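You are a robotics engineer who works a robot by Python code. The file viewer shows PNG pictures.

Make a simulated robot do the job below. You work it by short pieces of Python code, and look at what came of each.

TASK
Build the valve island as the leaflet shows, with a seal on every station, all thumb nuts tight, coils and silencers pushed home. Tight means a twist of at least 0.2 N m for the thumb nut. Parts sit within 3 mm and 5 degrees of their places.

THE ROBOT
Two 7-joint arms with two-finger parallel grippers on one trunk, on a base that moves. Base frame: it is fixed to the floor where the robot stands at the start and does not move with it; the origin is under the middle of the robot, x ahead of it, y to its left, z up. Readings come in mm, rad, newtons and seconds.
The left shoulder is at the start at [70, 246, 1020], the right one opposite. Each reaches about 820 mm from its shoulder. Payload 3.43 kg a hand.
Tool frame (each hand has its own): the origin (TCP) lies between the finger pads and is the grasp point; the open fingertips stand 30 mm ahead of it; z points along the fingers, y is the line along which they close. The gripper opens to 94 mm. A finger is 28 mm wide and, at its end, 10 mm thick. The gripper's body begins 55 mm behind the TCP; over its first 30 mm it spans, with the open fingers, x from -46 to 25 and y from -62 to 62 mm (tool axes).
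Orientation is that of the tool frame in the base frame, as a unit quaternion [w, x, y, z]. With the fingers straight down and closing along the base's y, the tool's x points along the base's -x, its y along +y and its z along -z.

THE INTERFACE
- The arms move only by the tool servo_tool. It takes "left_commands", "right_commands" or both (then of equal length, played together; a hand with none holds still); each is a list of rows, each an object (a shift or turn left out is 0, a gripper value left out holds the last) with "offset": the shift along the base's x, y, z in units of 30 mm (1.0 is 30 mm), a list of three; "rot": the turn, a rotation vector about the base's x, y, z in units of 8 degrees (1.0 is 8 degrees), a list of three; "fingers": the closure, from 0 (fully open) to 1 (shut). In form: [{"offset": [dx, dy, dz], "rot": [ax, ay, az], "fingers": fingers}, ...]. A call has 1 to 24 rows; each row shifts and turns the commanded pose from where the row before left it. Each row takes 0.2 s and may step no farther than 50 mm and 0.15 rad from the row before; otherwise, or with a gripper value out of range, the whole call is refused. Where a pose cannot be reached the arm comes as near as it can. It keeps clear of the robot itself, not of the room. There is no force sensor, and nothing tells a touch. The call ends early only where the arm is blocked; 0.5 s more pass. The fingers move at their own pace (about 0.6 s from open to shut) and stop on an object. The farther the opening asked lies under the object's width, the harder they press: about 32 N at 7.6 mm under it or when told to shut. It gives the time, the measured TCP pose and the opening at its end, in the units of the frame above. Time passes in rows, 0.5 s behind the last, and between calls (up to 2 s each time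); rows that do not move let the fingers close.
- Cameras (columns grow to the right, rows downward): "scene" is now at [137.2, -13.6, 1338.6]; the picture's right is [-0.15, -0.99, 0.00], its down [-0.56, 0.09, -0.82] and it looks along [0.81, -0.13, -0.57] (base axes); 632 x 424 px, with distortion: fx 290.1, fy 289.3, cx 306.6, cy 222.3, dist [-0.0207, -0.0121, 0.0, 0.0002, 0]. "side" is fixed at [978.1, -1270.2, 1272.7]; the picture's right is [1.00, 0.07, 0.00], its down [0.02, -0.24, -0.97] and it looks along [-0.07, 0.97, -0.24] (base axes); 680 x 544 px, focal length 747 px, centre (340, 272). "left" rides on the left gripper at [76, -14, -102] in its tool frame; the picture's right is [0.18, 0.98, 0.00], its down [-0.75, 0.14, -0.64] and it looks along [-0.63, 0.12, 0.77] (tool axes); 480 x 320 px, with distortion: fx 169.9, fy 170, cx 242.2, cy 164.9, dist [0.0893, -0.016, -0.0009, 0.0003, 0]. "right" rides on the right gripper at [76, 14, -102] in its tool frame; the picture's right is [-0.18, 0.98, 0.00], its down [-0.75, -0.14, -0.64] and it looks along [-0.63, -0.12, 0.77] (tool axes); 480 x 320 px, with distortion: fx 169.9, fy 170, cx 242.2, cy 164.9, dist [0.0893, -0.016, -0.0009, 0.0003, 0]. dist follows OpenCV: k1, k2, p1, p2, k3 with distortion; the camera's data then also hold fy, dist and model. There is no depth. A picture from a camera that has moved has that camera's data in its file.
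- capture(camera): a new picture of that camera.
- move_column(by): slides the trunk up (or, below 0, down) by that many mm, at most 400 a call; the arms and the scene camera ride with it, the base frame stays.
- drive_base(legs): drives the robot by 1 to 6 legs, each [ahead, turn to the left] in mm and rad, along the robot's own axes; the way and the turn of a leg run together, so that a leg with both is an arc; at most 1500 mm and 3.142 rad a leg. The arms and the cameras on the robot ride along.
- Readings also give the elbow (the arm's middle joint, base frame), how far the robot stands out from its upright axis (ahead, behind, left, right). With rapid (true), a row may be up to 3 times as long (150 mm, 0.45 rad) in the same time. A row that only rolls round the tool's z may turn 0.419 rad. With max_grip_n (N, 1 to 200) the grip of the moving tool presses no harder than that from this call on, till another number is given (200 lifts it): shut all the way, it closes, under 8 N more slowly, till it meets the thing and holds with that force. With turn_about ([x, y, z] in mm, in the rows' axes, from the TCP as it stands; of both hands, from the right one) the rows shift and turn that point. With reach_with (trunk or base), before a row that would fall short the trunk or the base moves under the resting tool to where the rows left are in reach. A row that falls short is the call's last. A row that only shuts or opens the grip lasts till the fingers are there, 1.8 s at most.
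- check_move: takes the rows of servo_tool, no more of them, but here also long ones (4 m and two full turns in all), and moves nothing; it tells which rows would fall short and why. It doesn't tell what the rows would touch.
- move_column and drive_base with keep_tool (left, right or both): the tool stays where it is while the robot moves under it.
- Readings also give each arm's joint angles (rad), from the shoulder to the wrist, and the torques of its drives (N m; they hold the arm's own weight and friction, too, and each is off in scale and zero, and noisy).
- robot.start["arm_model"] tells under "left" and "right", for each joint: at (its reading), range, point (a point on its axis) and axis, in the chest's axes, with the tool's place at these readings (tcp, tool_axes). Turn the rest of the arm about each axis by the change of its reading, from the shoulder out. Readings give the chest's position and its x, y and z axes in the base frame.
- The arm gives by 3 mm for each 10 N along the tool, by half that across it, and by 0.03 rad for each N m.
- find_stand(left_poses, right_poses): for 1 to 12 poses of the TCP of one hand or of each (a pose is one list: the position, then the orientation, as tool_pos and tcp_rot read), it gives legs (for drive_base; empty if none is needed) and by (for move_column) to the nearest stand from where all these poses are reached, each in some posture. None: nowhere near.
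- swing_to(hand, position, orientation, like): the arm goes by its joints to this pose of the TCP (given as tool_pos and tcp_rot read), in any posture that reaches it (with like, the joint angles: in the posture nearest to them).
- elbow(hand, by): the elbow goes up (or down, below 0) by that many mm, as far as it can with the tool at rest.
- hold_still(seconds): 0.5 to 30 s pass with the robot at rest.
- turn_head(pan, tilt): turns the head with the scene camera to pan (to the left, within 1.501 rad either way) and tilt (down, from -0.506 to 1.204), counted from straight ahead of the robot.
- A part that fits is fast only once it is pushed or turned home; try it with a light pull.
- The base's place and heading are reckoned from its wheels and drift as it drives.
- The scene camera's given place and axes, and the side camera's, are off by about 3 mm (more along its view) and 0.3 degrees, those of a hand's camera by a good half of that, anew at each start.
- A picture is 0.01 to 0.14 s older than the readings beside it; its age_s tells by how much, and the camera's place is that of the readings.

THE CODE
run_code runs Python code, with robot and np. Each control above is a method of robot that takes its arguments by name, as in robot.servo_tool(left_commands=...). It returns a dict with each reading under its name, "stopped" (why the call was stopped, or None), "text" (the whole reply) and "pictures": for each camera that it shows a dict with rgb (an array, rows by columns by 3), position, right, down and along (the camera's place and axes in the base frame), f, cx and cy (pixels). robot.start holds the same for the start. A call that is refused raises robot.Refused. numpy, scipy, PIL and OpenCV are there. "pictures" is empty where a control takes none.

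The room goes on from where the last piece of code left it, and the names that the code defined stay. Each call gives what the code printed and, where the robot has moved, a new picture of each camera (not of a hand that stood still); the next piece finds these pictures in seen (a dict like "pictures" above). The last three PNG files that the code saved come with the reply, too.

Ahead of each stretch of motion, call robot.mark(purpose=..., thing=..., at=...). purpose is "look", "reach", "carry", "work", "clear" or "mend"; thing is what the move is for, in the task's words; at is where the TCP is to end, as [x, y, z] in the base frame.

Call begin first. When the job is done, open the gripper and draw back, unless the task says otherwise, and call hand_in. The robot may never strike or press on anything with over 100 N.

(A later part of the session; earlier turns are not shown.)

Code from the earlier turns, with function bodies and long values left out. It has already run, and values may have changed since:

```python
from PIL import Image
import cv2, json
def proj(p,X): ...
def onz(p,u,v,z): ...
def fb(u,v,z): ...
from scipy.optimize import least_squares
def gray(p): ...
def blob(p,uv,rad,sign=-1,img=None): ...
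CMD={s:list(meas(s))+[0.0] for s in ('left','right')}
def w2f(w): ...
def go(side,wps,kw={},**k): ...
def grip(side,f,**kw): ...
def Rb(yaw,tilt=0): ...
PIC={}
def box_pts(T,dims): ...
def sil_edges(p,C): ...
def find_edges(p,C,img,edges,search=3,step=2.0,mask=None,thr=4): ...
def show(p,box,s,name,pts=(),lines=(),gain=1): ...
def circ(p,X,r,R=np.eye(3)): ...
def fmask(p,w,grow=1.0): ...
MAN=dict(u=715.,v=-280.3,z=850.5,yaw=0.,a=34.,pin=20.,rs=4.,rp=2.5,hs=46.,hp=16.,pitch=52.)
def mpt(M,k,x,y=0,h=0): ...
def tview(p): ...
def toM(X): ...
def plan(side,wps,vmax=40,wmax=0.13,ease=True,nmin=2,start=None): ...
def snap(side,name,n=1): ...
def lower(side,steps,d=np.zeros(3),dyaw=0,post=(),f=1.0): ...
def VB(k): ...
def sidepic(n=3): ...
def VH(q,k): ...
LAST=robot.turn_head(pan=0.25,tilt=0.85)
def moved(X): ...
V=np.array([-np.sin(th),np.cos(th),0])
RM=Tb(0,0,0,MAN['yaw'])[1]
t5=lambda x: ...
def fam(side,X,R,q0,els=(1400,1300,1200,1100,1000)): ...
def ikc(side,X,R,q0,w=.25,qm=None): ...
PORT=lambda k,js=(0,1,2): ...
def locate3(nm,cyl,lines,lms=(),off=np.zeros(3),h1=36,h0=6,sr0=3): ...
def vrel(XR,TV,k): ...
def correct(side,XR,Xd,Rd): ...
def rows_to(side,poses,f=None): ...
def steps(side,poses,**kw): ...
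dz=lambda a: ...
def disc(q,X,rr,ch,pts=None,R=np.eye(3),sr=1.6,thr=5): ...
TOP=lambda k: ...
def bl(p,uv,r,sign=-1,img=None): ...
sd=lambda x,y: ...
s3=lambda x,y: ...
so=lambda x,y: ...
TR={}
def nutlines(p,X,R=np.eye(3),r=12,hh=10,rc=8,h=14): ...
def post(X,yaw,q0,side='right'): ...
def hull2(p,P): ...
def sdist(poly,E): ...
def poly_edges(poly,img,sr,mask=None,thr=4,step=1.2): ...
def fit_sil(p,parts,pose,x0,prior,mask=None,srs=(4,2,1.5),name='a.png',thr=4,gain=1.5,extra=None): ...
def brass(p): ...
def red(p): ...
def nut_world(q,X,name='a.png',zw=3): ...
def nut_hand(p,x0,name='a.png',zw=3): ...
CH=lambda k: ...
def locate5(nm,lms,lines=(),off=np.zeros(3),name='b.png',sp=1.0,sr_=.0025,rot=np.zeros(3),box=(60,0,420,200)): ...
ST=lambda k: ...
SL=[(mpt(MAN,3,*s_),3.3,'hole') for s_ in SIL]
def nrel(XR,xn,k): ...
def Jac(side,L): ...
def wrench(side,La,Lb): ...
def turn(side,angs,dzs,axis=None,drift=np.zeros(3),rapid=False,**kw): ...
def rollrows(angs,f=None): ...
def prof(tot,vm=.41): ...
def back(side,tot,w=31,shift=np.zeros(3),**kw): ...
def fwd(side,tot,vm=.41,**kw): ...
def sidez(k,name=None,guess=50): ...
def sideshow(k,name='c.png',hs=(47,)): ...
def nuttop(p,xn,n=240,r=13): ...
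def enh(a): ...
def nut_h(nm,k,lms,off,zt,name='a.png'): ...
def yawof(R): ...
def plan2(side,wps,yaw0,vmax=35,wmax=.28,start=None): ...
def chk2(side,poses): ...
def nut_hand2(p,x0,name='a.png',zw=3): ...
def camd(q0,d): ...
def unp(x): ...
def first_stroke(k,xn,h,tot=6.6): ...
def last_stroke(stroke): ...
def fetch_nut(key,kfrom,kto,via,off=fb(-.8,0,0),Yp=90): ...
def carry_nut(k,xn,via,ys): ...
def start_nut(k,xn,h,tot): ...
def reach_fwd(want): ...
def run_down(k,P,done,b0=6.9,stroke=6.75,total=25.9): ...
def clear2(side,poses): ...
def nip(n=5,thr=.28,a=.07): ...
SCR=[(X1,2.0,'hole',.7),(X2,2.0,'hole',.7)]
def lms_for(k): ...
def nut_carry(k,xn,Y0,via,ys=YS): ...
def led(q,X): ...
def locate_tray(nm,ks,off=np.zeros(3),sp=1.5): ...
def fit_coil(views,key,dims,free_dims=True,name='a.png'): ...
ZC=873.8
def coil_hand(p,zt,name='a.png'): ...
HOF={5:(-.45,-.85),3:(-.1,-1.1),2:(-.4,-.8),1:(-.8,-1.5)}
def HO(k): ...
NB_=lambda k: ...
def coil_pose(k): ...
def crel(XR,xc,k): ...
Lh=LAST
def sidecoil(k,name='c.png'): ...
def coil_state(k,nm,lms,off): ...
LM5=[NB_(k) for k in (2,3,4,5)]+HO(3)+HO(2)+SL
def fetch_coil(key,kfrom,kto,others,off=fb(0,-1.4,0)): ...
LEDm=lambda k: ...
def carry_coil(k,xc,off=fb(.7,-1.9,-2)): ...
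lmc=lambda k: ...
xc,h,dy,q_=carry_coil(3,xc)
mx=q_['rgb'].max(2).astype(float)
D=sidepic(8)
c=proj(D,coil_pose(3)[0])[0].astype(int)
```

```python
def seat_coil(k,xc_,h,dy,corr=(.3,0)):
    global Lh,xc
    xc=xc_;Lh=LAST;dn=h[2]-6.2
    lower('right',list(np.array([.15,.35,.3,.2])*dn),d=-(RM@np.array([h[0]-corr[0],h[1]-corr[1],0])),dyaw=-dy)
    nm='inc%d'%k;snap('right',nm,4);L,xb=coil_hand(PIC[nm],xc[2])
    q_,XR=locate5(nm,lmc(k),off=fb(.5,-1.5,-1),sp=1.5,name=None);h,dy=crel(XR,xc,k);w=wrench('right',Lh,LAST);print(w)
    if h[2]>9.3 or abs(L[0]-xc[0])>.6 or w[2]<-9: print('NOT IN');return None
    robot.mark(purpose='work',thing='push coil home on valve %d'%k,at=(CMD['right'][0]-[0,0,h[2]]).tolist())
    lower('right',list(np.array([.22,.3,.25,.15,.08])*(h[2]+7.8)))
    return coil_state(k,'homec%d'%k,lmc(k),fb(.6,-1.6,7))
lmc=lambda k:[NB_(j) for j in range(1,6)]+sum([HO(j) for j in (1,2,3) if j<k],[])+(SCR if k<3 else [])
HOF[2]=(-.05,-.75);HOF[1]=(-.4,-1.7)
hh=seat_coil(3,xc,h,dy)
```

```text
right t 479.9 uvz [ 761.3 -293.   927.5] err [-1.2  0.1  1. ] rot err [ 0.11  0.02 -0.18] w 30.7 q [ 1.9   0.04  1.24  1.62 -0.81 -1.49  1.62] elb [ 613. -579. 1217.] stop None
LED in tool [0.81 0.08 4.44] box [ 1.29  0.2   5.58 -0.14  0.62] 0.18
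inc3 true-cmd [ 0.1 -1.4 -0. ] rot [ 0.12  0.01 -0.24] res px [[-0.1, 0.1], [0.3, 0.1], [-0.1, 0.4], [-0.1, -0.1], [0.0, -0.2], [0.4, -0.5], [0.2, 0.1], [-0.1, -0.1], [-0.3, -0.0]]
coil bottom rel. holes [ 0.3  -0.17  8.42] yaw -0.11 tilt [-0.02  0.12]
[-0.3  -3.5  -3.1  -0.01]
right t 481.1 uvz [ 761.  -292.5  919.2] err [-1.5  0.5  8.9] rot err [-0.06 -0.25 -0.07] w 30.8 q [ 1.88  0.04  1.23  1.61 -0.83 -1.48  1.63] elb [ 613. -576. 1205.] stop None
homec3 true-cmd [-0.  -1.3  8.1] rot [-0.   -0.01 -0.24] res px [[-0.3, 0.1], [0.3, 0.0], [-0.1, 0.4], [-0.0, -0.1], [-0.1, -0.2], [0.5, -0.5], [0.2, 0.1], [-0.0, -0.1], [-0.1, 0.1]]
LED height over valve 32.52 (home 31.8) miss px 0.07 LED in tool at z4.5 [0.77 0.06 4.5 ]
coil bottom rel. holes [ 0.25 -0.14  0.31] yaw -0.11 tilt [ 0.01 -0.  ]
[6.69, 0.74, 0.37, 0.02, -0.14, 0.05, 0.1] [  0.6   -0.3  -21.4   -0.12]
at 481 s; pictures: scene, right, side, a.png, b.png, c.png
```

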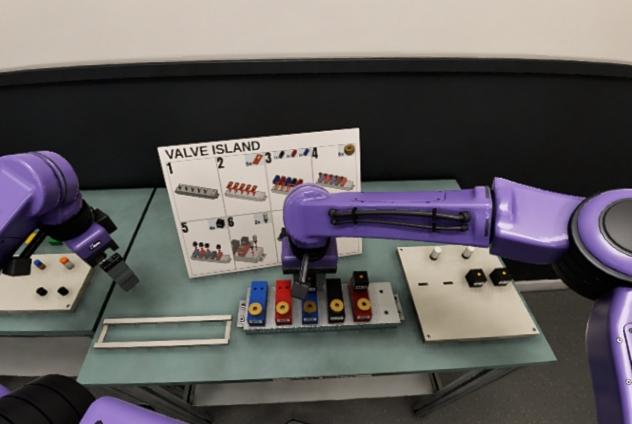

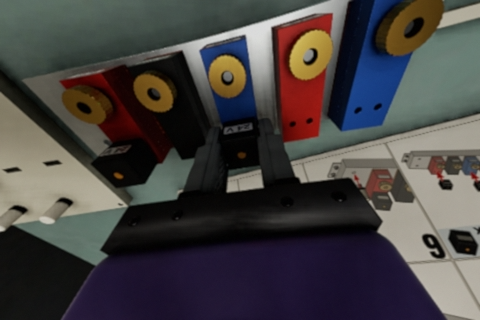

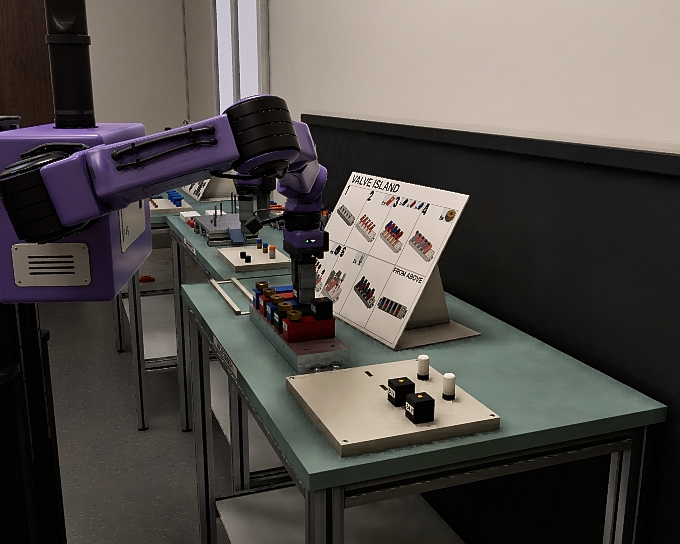

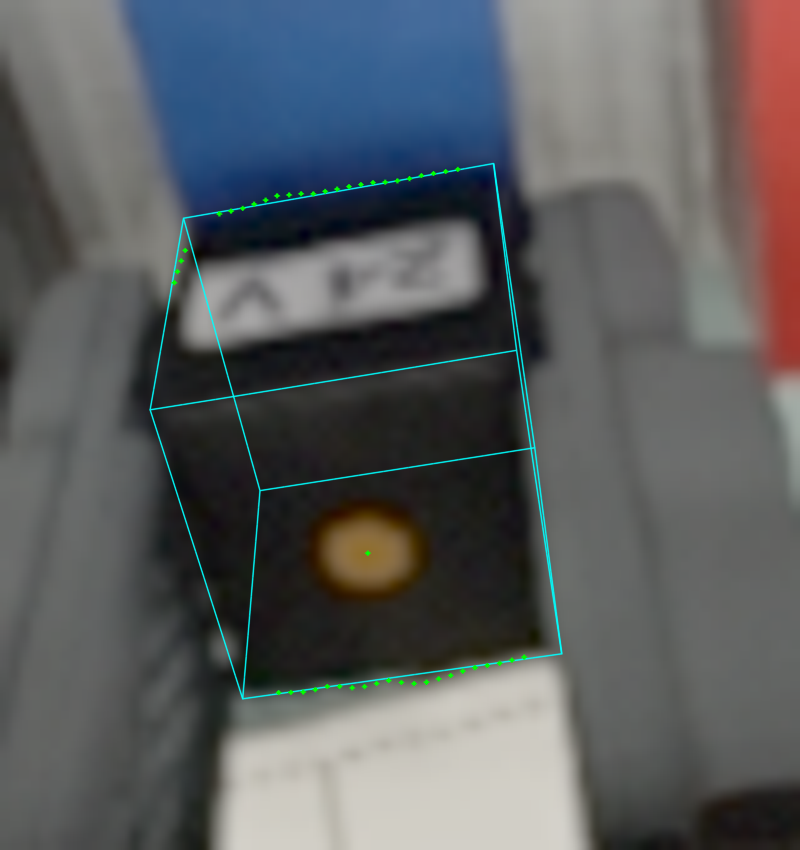

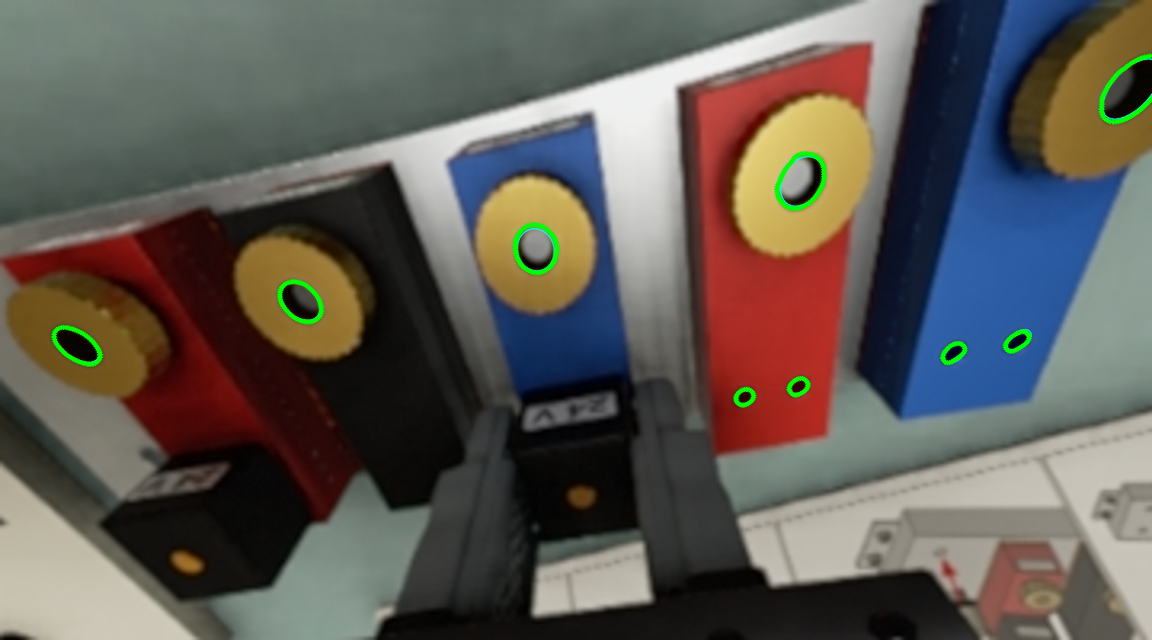

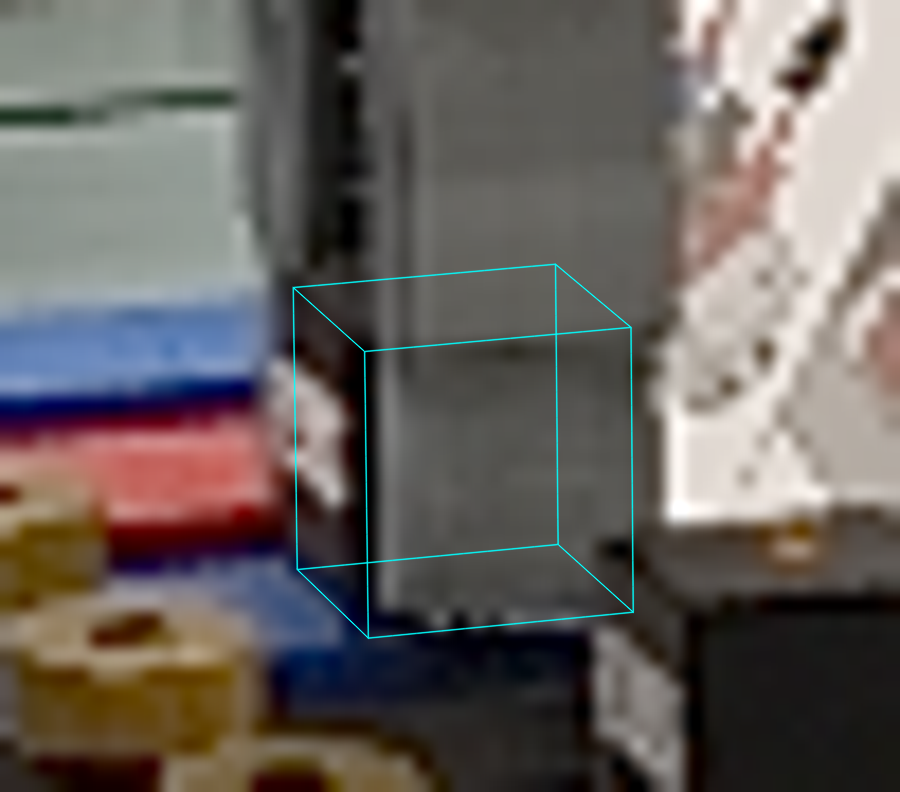

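```python
def pull_test(k):
    lower('right',[-6,-4.3,-2.4]);h=coil_state(k,'pullc%d'%k,lmc(k),fb(.5,-1.5,-4.5));w=wrench('right',Lh,LAST);return h[2]<.9 and w[2]>2.5
def fetch_coil(key,kfrom,kto,others,off=fb(.5,-1.3,0),sp=1.2):
    X0=CMD['right'][0].copy();G=TR[key]*[1,1,0]-off
    wp=[(X0+[0,0,38],None,None,20),(fb(768,-440,966),Rb(0),w2f(42)),(G+fb(-1,16,937),None,None),(G+[0,0,905],None,None,26),(G+[0,0,ZC],None,None,13)]
    s0=[X0,CMD['right'][1],w2f(39)]
    rows,e=plan('right',wp,vmax=42,start=s0);t=robot.check_move(right_commands=rows)['text'];print(len(rows),t);assert 'every' in t
    robot.mark(purpose='clear',thing='coil on valve %d'%kfrom,at=(X0+[0,0,38]).tolist())
    grip('right',w2f(39))
    robot.mark(purpose='reach',thing='coil for station %d'%kto,at=(G+[0,0,ZC]).tolist())
    go('right',wp,vmax=42)
    snap('right','pick'+key,4)
    q_,XR=locate_tray('pick'+key,[key]+others,off+[0,0,-1.8],sp=sp)
    xc=XR[1].T@(TR[key]-[0,0,1.8]-XR[0]);print('coil top centre in tool',xc.round(2))
    assert abs(xc[0])<2.5 and abs(xc[1])<2.5 and 4.5<xc[2]<7.3
    grip('right',1.0,max_grip_n=200);snap('right','held'+key,4)
    L,xb=coil_hand(PIC['held'+key],xc[2]);return np.array([L[0],L[1],xc[2]])
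if pull_test(3):
    xc=fetch_coil('c3',3,2,['c4'],sp=.8)
    xc,h,dy,q_=carry_coil(2,xc,off=fb(0,-1.2,-2))
    D=sidepic(8);c=proj(D,coil_pose(2)[0])[0].astype(int);show(D,(c[0]-25,c[1]-32,c[0]+25,c[1]+12),18,'c.png',gain=1.9,lines=[circ(D,l[0]+[0,0,a],2) for l in HO(2) for a in (0,5)])
```

```text
right t 481.9 uvz [ 761.3 -292.6  919.4] err [-1.2  0.4 -3.6] rot err [-0.14  0.09 -0.18] w 31.2 q [ 1.88  0.04  1.23  1.61 -0.82 -1.48  1.62] elb [ 612. -578. 1209.] stop None
pullc3 true-cmd [ 0.1 -1.4 -4.3] rot [-0.03  0.04 -0.21] res px [[-0.2, 0.1], [0.3, 0.0], [-0.1, 0.5], [-0.0, -0.1], [-0.1, -0.2], [0.4, -0.6], [0.2, -0.0], [-0.0, -0.2], [-0.2, -0.0]]
LED height over valve 32.96 (home 31.8) miss px 0.17 LED in tool at z4.5 [0.83 0.06 4.5 ]
coil bottom rel. holes [ 0.34 -0.25  0.62] yaw -0.08 tilt [-0.04 -0.03]
[16.13, 4.45, 8.12, -3.84, -0.51, -0.56, 0.01] [ 1.6  -3.6   5.4  -0.04]
18 every row is in reach
right t 482.5 uvz [ 761.9 -294.1  922.6] err [-0.6 -1.1 -0.4] rot err [-0.25  0.06 -0.18] w 39.1 q [ 1.89  0.04  1.23  1.61 -0.82 -1.49  1.62] elb [ 613. -576. 1210.] stop None
right t 486.5 uvz [ 782.3 -669.3  873.9] err [ 0.1 -1.9  0.1] rot err [ 0.05 -0.22 -0.33] w 43.1 q [ 1.75  0.88  1.15  1.63 -1.03 -1.52  0.86] elb [ 475. -773. 1154.] stop None
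pickc3 true-cmd [ 1.2 -1.2 -1.9] [ 0.02 -0.01  0.01] res [[-0.1, 0.1], [0.1, -0.0]]
coil top centre in tool [ 0.66 -0.08  6.33]
right t 487.3 uvz [ 782.1 -668.4  873.8] err [-0.1 -1.   0. ] rot err [-0.06 -0.25 -0.33] w 27.4 q [ 1.75  0.88  1.15  1.63 -1.03 -1.52  0.86] elb [ 475. -773. 1154.] stop None
LED in tool [1.42 0.44 4.53] box [-0.15  0.11  8.53  0.09 -0.61] 0.33
19 every row is in reach
clearance over the coils 14.6
right t 491.7 uvz [ 762.3 -242.9  936.6] err [-0.5 -1.8  0.4] rot err [-0.06 -0.25 -0.1 ] w 27.4 q [ 1.9  -0.12  1.27  1.48 -0.76 -1.52  1.66] elb [ 619. -534. 1215.] stop None
LED in tool [1.12 0.57 4.53] box [ 0.1   0.36  7.91 -0.1   0.75] 0.26
hovc2 true-cmd [ 0.3 -2.9 -1.2] rot [-0.26 -0.32 -0.16] res px [[0.5, -0.2], [-0.2, 0.3], [-0.2, 0.0], [0.0, -0.0], [0.0, -0.1], [0.4, -0.6], [0.2, -0.1], [-1.2, 0.4], [-0.5, 0.5]]
coil bottom rel. holes [ 0.84 -1.73 16.77] yaw -0.16 tilt [ 0.32 -0.26]
at 492 s; pictures: scene, right, side, a.png, b.png, c.png
```

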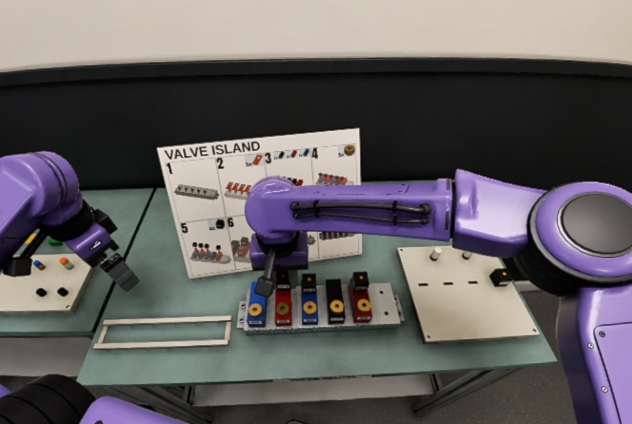

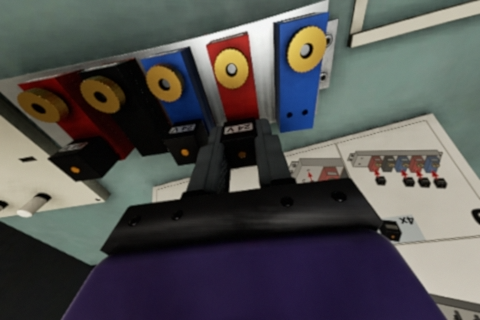

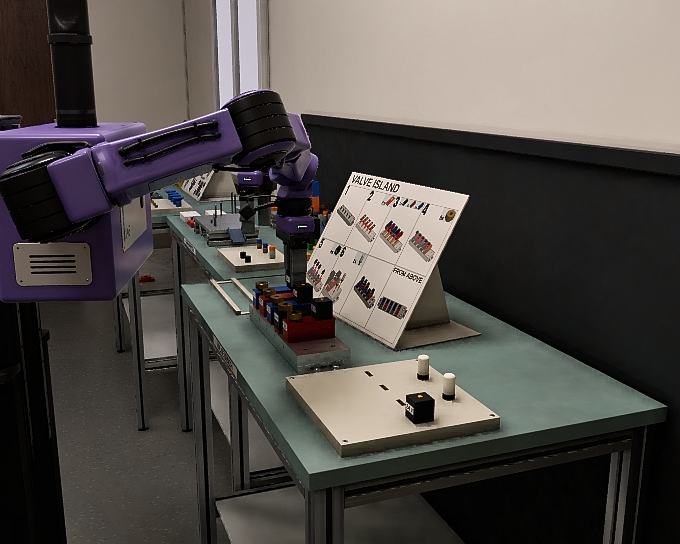

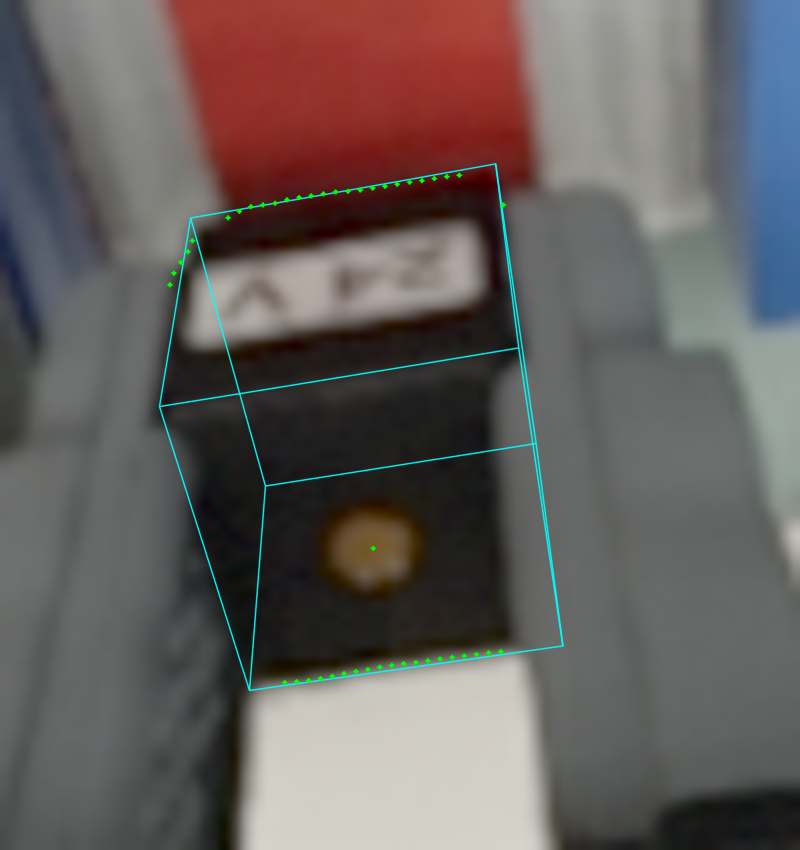

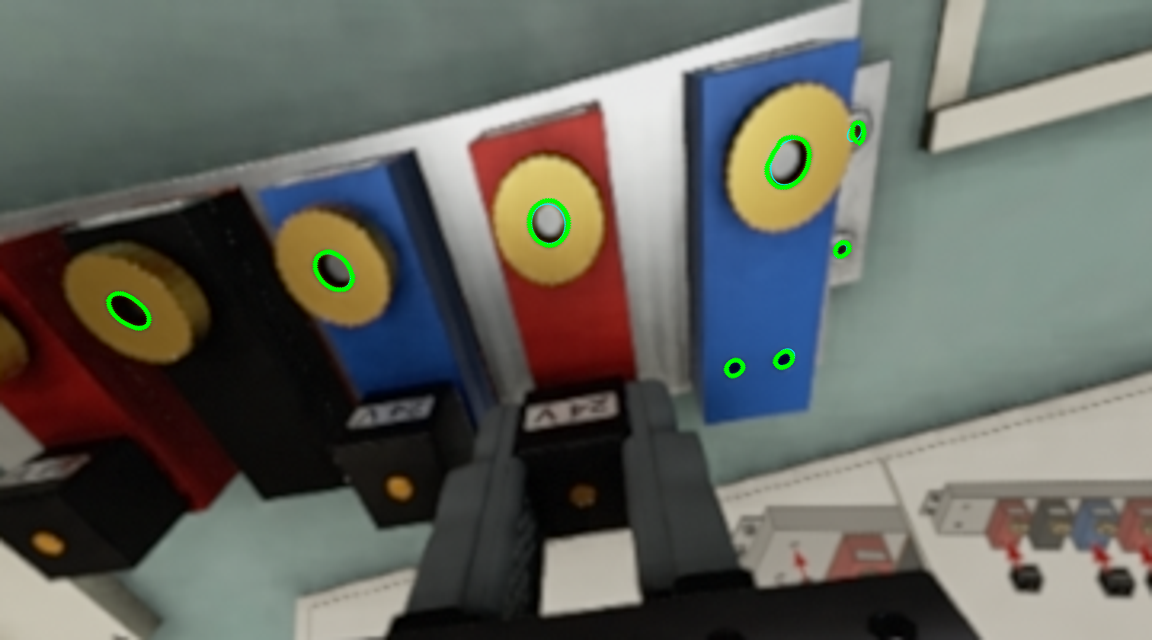

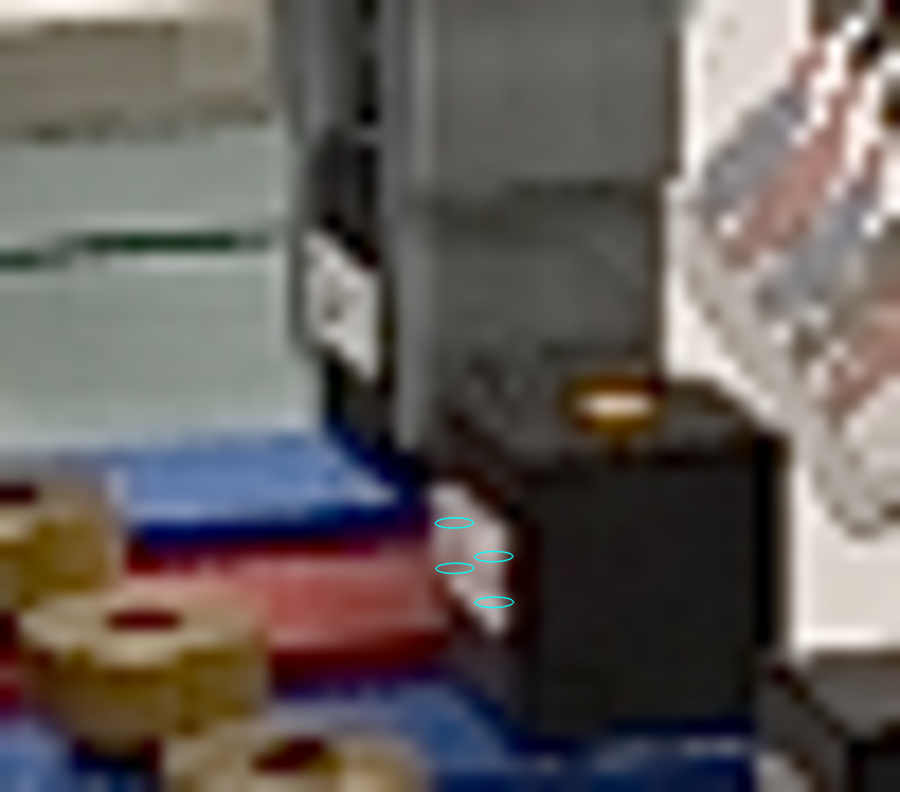

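```python
def coil_free(p,zt):
    T=tview(p);c=proj(T,[0,0,4.5])[0];b=blob(T,c,5.5,1,red(T)-T['rgb'][...,2]*.7)[0]
    B=np.diag([-1.,1,-1]);x=np.r_[0,0,zt];m=fmask(p,p['w'],0);img=-gray(p)
    # label centroid
    cl=proj(T,[14.5,0,zt+16])[0];yy,xx=np.mgrid[:320,:480];W=(abs(xx-cl[0])<19)&(abs(yy-cl[1]+(xx-cl[0])*.17)<6.5)&~m;g=gray(p);hi=np.percentile(g[W],90);w=np.clip(g/hi-.3,0,.3)*W
    w=cv2.morphologyEx(w.astype(np.float32),cv2.MORPH_CLOSE,np.ones((5,5),np.uint8))*W;lc=np.array([(w*xx).sum(),(w*yy).sum()])/w.sum()
    C=box_pts((x,B),(29,27,-30.3,0));E=find_edges(T,C,img,sil_edges(T,C),2.5,mask=m,step=1.2,thr=3);P_=np.array([e[2] for e in E])
    top=P_[(P_[:,1]<128)&(P_[:,0]>228)&(P_[:,0]<250)];bot=P_[(P_[:,1]>160)&(P_[:,0]>234)&(P_[:,0]<252)]
    ly=lambda P_,x0:np.median(P_[:,1]+(P_[:,0]-x0)*.15) if len(P_) else np.nan
    return np.r_[b,lc,ly(top,239),ly(bot,244)]
F={nm:coil_free(PIC[nm],7) for nm in ('heldc1','hovc5','heldc2','hovc3','heldc3','hovc2')}
for k,v in F.items(): print(k,v.round(2))
T=tview(PIC['hovc2'])
def feat(x):
    X=np.array(x[:3]);L_=proj(T,X-[0,0,1.8])[0];lb=proj(T,X+[14,0,16])[0]
    e1=proj(T,[X+[14,-8,30],X+[14,8,30]]);e2=proj(T,[X+[-14,-8,0],X+[-14,8,0]])
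    return np.r_[L_,lb,np.interp(239,e1[:,0],e1[:,1]),np.interp(244,e2[:,0],e2[:,1])]
for nm,ref,x0 in (('heldc3','heldc1',[.8,0,6.3]),('heldc3','heldc2',[.9,0,6.3]),('hovc2','hovc5',[.75,.05,6.3]),('hovc2','hovc3',[.86,.05,6.24])):
    d=F[nm]-F[ref];w=np.array([1,1,.3,1,.5,1]);ok=np.isfinite(d)
    s=least_squares(lambda x:((feat(x)-feat(x0)-d)*w)[ok],x0);print(nm,ref,s.x.round(2),s.fun.round(2))
D=sidepic(10);g=gray(D);tl=[]
for X in (coil_pose(5)[0]+RM@[-14,0,14],coil_pose(3)[0]+RM@[-14,0,14],coil_pose(2)[0]+RM@[-13.2,-1.7,14+15]):
    c=proj(D,X)[0];yy,xx=np.mgrid[:544,:680];W=(abs(xx-c[0])<3.2)&(abs(yy-c[1])<6);w=np.clip(g-70,0,60)*W;lc=np.array([(w*xx).sum(),(w*yy).sum()])/w.sum();print((lc-c).round(2))
    show(D,(int(c[0])-10,int(c[1])-12,int(c[0])+10,int(c[1])+12),16,'t.png',pts=[c,lc],gain=1.5);tl.append(np.array(Image.open('t.png')))
Image.fromarray(np.hstack(tl)).save('t.png')
```

```text
heldc1 [241.08 154.77 237.94 128.37 119.15 167.66]
hovc5 [241.3  154.81 236.62 128.19 118.98 167.58]
heldc2 [240.85 154.68 237.84 128.16 118.84 167.39]
hovc3 [241.23 154.76 237.2  127.82 118.05 167.25]
heldc3 [241.59 154.05 237.95 128.05 119.   166.61]
hovc2 [241.83 154.33 237.36 127.89 118.44 166.66]
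heldc3 heldc1 [-0.31  0.14  8.86] [-0.06 -0.12  0.15  0.01  0.04  0.1 ]
heldc3 heldc2 [-0.41  0.29  8.84] [-0.06 -0.03  0.19  0.    0.    0.02]
hovc2 hovc5 [0.08 0.32 8.04] [-0.02 -0.22 -0.06 -0.04  0.2   0.19]
hovc2 hovc3 [-0.52  0.23  8.62] [-0.04 -0.02  0.13  0.02 -0.03  0.01]
[-0.79 -1.46]
[-0.86 -2.1 ]
[-0.52 -1.43]
at 492 s; pictures: t.png
```

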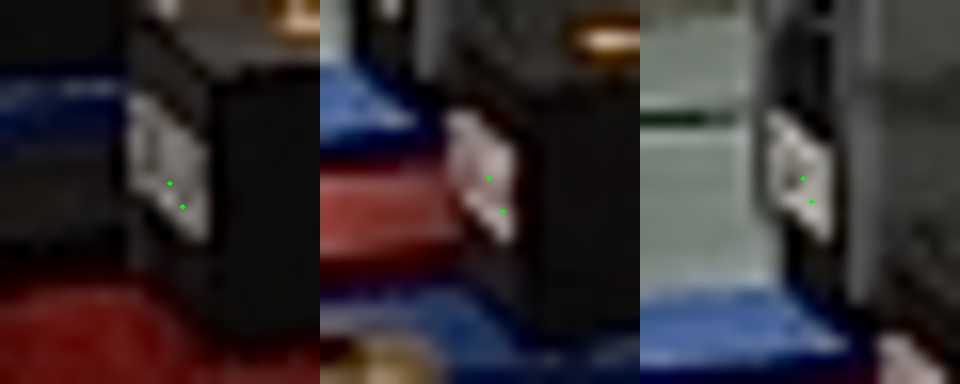

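```python
lmc=lambda k:[NB_(j) for j in range(1,6)]+sum([HO(j) for j in (1,2,3) if j<k],[])
xc=np.array([-.3,.25,8.6])
q_,XR=locate5('hovc2',lmc(2),off=fb(.3,-2.5,-1),sp=1.5,name=None);h,dy=crel(XR,xc,2)
mx=q_['rgb'].max(2).astype(float);print([ (toM(onz(q_,*blob(q_,proj(q_,l[0])[0],5,-1,mx)[0],MAN['z']+33))-toM(l[0])).round(2)[:2].tolist() for l in HO(1)])
hh=seat_coil(2,xc,h,dy,corr=(.2,0))
```

```text
hovc2 true-cmd [ 0.4 -3.  -1. ] rot [-0.02  0.03 -0.11] res px [[0.1, 0.0], [-0.1, 0.3], [0.0, 0.0], [0.1, -0.0], [-0.1, -0.1], [0.1, -0.6], [-0.1, 0.0]]
coil bottom rel. holes [ 2.13 -1.99 14.78] yaw -0.11 tilt [-0.03 -0.02]
[[0.58, -0.17], [0.15, -0.09]]
right t 492.9 uvz [ 760.6 -240.   929.1] err [-0.3 -0.9  1.5] rot err [-0.18 -0.27  0.02] w 27.4 q [ 1.89 -0.13  1.25  1.48 -0.78 -1.5   1.66] elb [ 616. -530. 1209.] stop None
LED in tool [-0.48  0.19  6.8 ] box [-0.53  0.16  8.78 -0.03  0.91] 0.13
inc2 true-cmd [ 0.3 -2.4 -0.3] rot [-0.    0.02 -0.13] res px [[0.1, 0.0], [-0.2, 0.4], [-0.0, -0.0], [0.1, -0.1], [-0.1, -0.0], [0.1, -0.6], [0.0, 0.1]]
coil bottom rel. holes [0.07 0.53 6.88] yaw -0.02 tilt [-0.02 -0.  ]
[-0.7  0.3 -3.4 -0.1]
right t 494.2 uvz [ 760.3 -239.7  922.5] err [-0.5 -0.6  9.6] rot err [ 0.01 -0.58  0.13] w 27.4 q [ 1.88 -0.13  1.24  1.48 -0.79 -1.48  1.65] elb [ 619. -530. 1207.] stop None
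homec2 true-cmd [ 0.2 -2.4  7.7] rot [-0.01  0.02 -0.04] res px [[0.0, -0.0], [-0.1, 0.3], [0.0, -0.1], [0.1, -0.1], [-0.1, 0.0], [0.1, -0.4], [-0.0, 0.2]]
LED height over valve 32.12 (home 31.8) miss px 0.55 LED in tool at z4.5 [1.2  0.42 4.5 ]
coil bottom rel. holes [0.   0.55 0.2 ] yaw 0.06 tilt [-0.02 -0.01]
[6.24, -0.73, 0.88, -0.26, 0.21, 0.45, 0.08] [ -0.1    2.2  -22.2   -0.15]
at 494 s; pictures: scene, right, side, a.png, b.png, c.png
```

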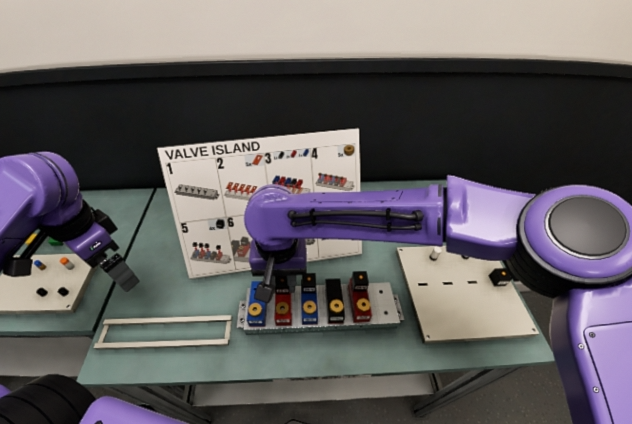

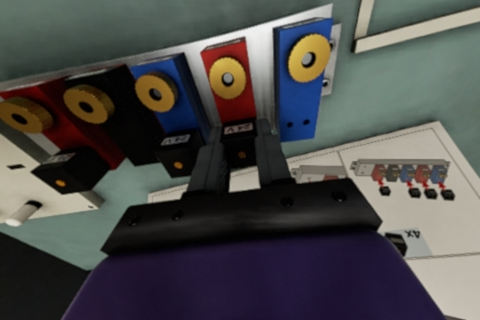

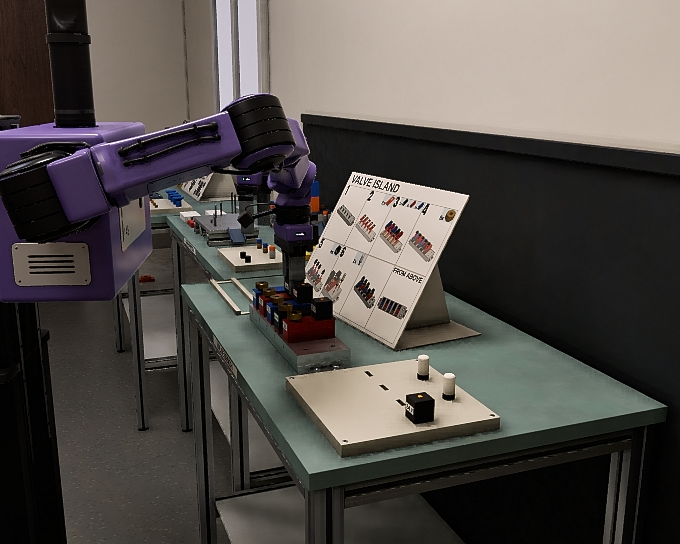

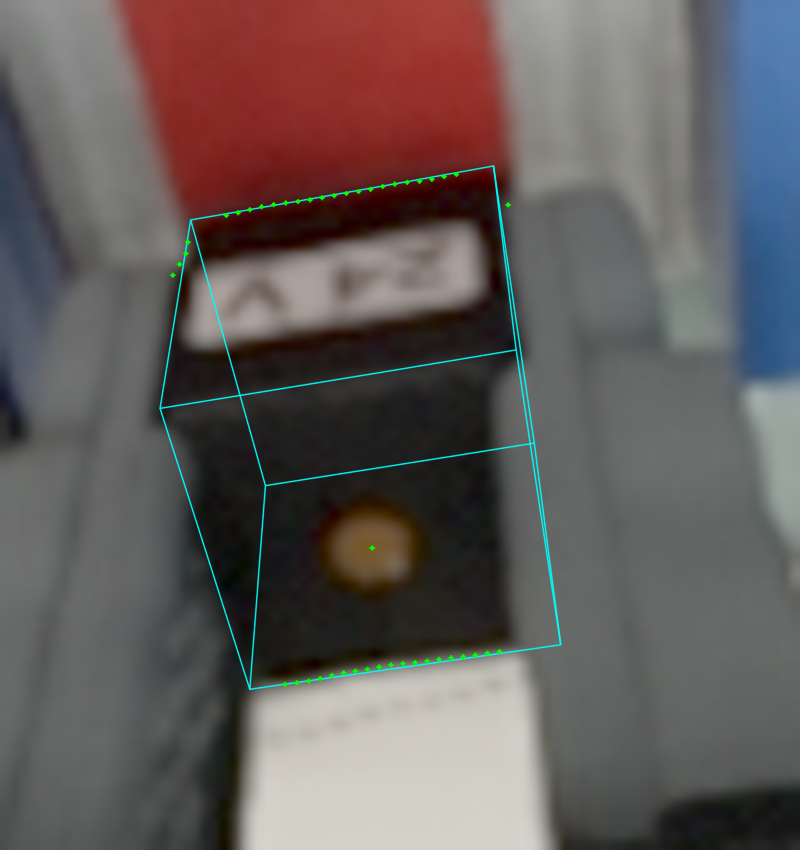

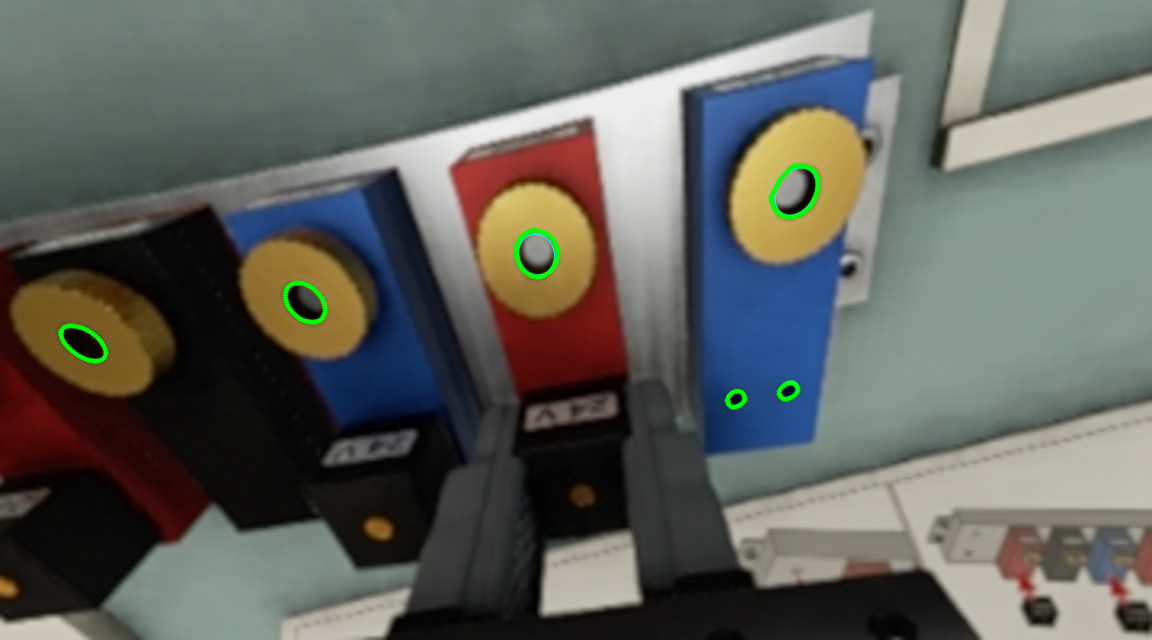

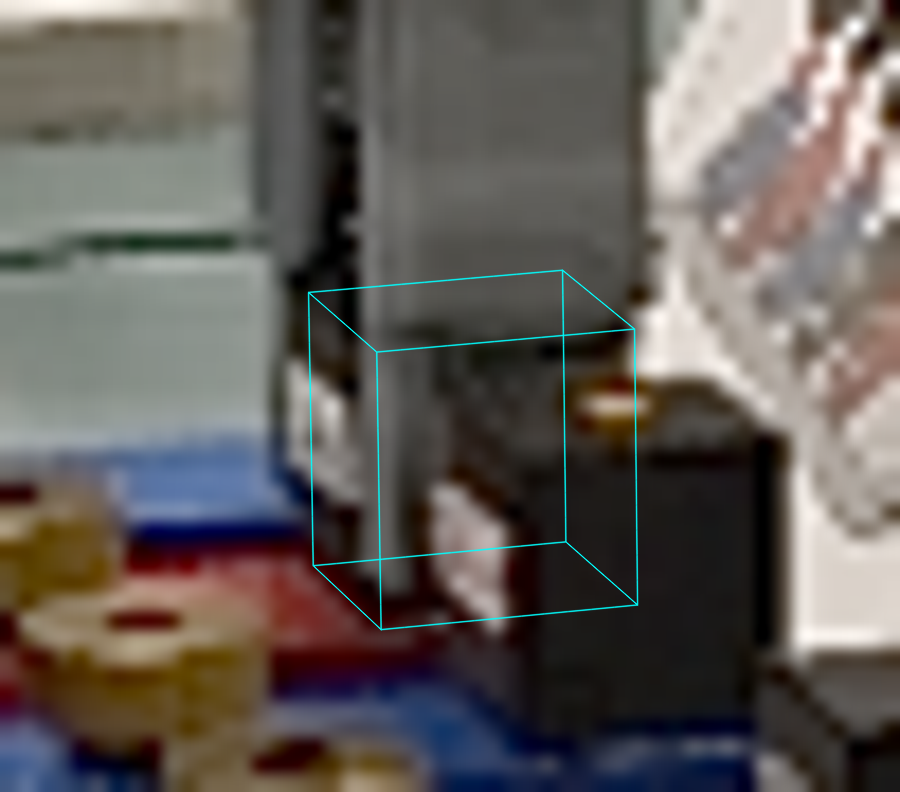

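```python
import inspect
robot.mark(purpose='work',thing='light pull on the coil on valve 2',at=(CMD['right'][0]+[0,0,12.7]).tolist())
ok=pull_test(2);print(ok)
if ok:
    xc=fetch_coil('c4',2,1,[],sp=.8);print(xc,LAST['right_opening'] if 'right_opening' in LAST else [k for k in LAST])
```

```text
right t 495.0 uvz [ 760.6 -239.7  922.5] err [-0.3 -0.6 -3.1] rot err [-0.29 -0.3   0.02] w 27.4 q [ 1.89 -0.13  1.24  1.49 -0.78 -1.48  1.65] elb [ 620. -528. 1210.] stop None
pullc2 true-cmd [ 0.3 -2.4 -4.7] rot [-0.06  0.04 -0.04] res px [[0.0, 0.0], [-0.1, 0.3], [0.0, -0.1], [0.1, -0.1], [-0.1, 0.0], [0.1, -0.6], [-0.0, 0.0]]
LED height over valve 32.52 (home 31.8) miss px 0.7 LED in tool at z4.5 [1.19 0.52 4.5 ]
coil bottom rel. holes [0.09 0.52 0.48] yaw 0.06 tilt [-0.04 -0.06]
[15.37, 4.21, 9.23, -3.46, 0.0, -0.01, 0.04] [-0.3  -0.6   6.3  -0.11]
True
21 every row is in reach
right t 495.8 uvz [ 761.5 -239.3  924.6] err [ 0.6 -0.2 -1. ] rot err [-0.29 -0.3   0.02] w 39.2 q [ 1.9  -0.13  1.24  1.48 -0.77 -1.48  1.65] elb [ 621. -527. 1211.] stop None
right t 500.2 uvz [ 782.  -725.9  874.2] err [-0.6 -0.8  0.4] rot err [-0.17 -0.27 -0.1 ] w 42.3 q [ 1.76  0.94  1.14  1.52 -1.   -1.54  0.71] elb [ 461. -776. 1154.] stop None
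pickc4 true-cmd [ 1.1 -1.3 -1.4] [ 0.01 -0.03  0.  ] res [[0.0, 0.0]]
coil top centre in tool [ 0.56 -0.04  6.79]
right t 501.0 uvz [ 781.3 -725.3  873.8] err [-1.3 -0.3  0. ] rot err [-0.17 -0.27 -0.1 ] w 27.0 q [ 1.76  0.94  1.14  1.52 -1.   -1.54  0.71] elb [ 461. -776. 1154.] stop None
LED in tool [0.88 0.37 4.99] box [-0.67  0.05  9.02  0.05  0.02] 0.33
[0.885 0.372 6.788] ['stopped', 'text', 'time', 'left_tool_pos', 'left_tcp_rot', 'left_grip_width', 'left_joint angles', 'left_joint torques', 'left_elbow', 'right_tool_pos', 'right_tcp_rot', 'right_grip_width', 'right_joint angles', 'right_joint torques', 'right_elbow', "right joints allow a turn about the tool's z of", 'trunk travel left (down, up)', 'robot x, y, heading', 'stands out', 'chest position', 'chest axes', 'head pan, tilt', 'pictures']
at 501 s; pictures: scene, right, side, b.png, c.png, a.png
```

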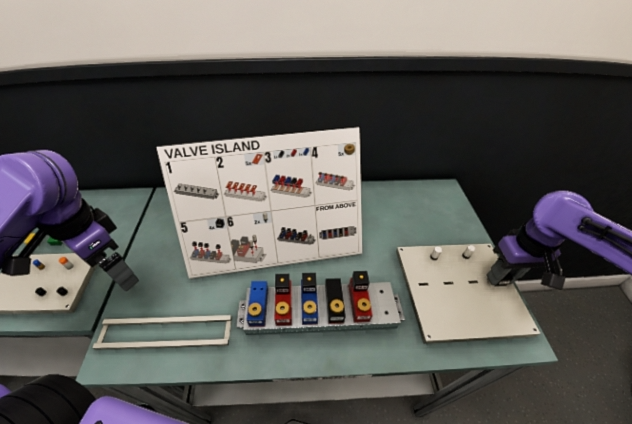

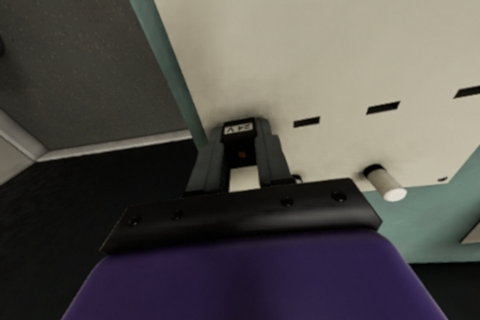

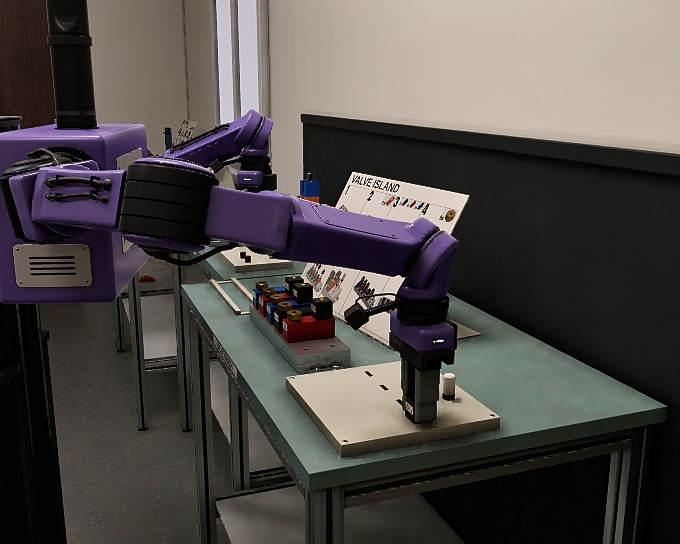

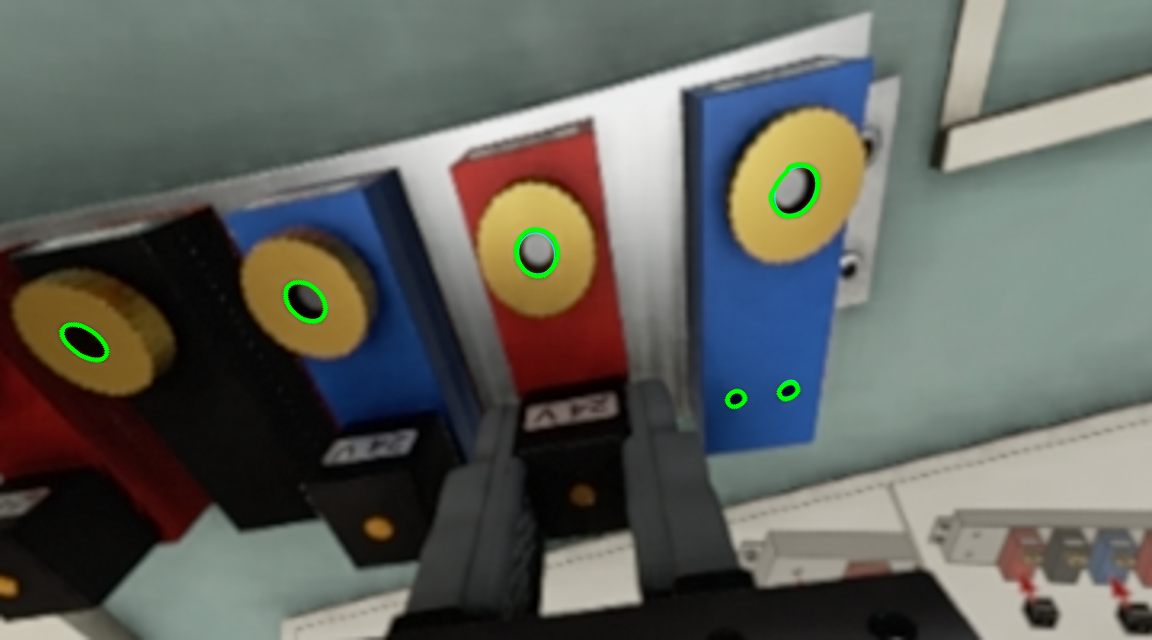

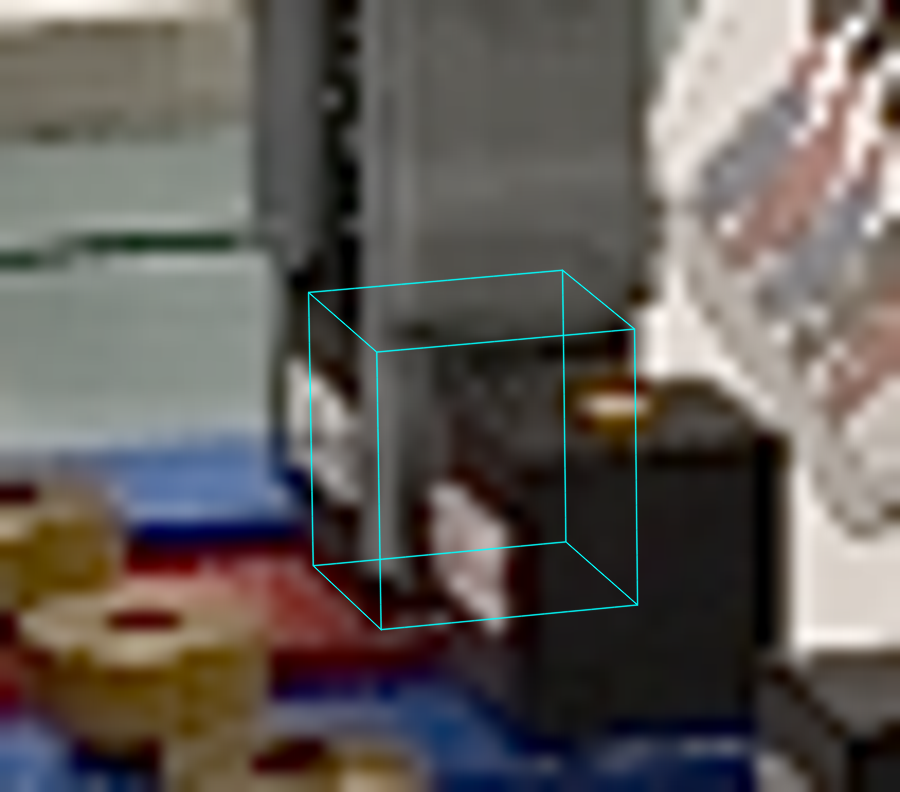

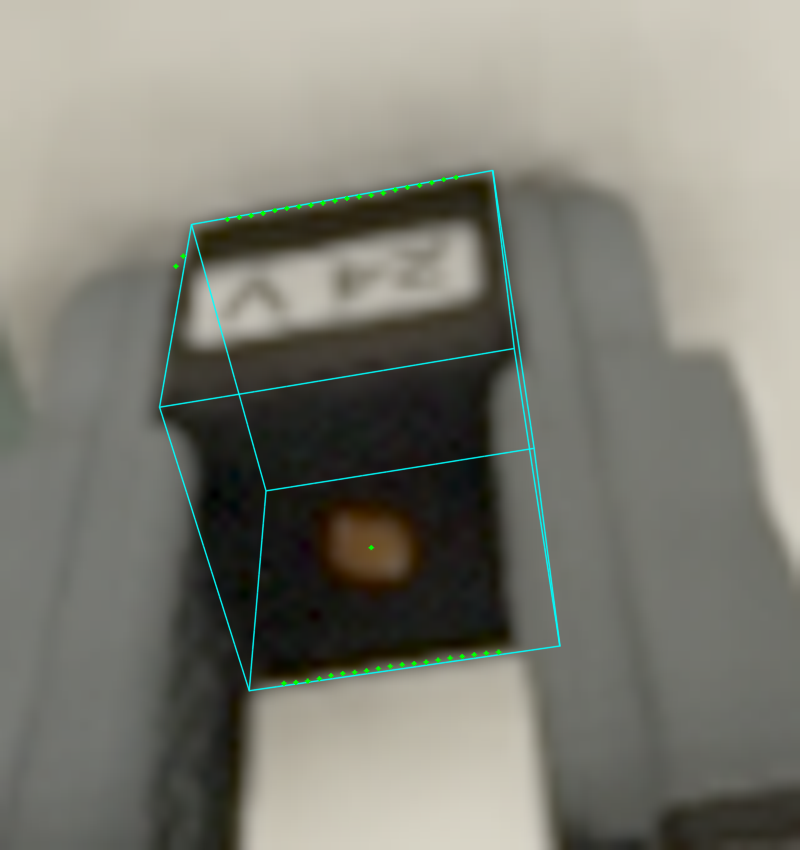

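```python
print([k for k in PIC if 'c' in k][-24:])
for nm in ['heldc1','heldc2','heldc3','hovc2','heldc4']:
    print(nm, PIC[nm]['w']); 
    try: print(feat(PIC[nm]))
    except Exception as e: print(e)
L,xb=coil_hand(PIC['heldc4'],8.8)
```

```text
['pickn3', 'pickn4', 'pickn5', 'pickc1', 'heldc1', 'hovc5', 'inc5', 'homec5', 'homec5b', 'pullc5', 'pickc2', 'heldc2', 'hovc3', 'inc3', 'homec3', 'pullc3', 'pickc3', 'heldc3', 'hovc2', 'inc2', 'homec2', 'pullc2', 'pickc4', 'heldc4']
heldc1 31.1
slice(None, 3, None)
heldc2 30.7
slice(None, 3, None)
heldc3 27.4
slice(None, 3, None)
hovc2 27.4
slice(None, 3, None)
heldc4 27.0
slice(None, 3, None)
LED in tool [-0.58  0.09  7.  ] box [-0.85  0.02  9.27  0.06  0.14] 0.12
at 501 s; pictures: a.png
```

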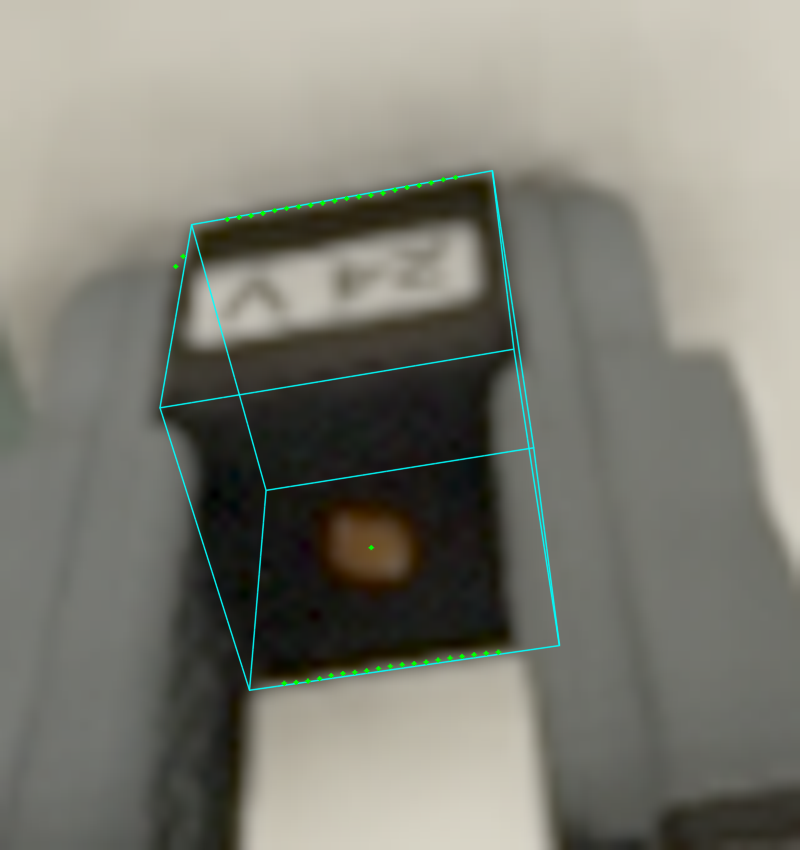

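```python
T=tview(PIC['heldc4'])
f3=coil_free(PIC['heldc3'],8.6);f2=coil_free(PIC['hovc2'],8.6);f4=coil_free(PIC['heldc4'],8.8)
print(f3.round(2),f2.round(2),f4.round(2),sep='\n')
x3=np.array([-.3,.25,8.6])
s=least_squares(lambda x:(feat(x)-feat(x3))-(f4-f3),x3);print(s.x.round(2),s.fun.round(2))
for nm in ['heldc3','hovc2']: coil_hand(PIC[nm],8.6,name='b.png')
```

```text
[241.59 154.05 237.88 128.   118.99 166.6 ]
[241.83 154.33 237.15 127.83 118.46 166.67]
[241.63 154.26 237.72 127.78 119.02 166.64]
[0.05 0.28 8.02] [-0.09 -0.13  0.1   0.17 -0.12  0.08]
LED in tool [-0.22  0.13  6.8 ] box [-0.44  0.05  8.93  0.1  -0.42] 0.13
LED in tool [-0.53  0.26  6.8 ] box [-0.54  0.23  8.76 -0.05  1.26] 0.15
at 501 s; pictures: b.png
```

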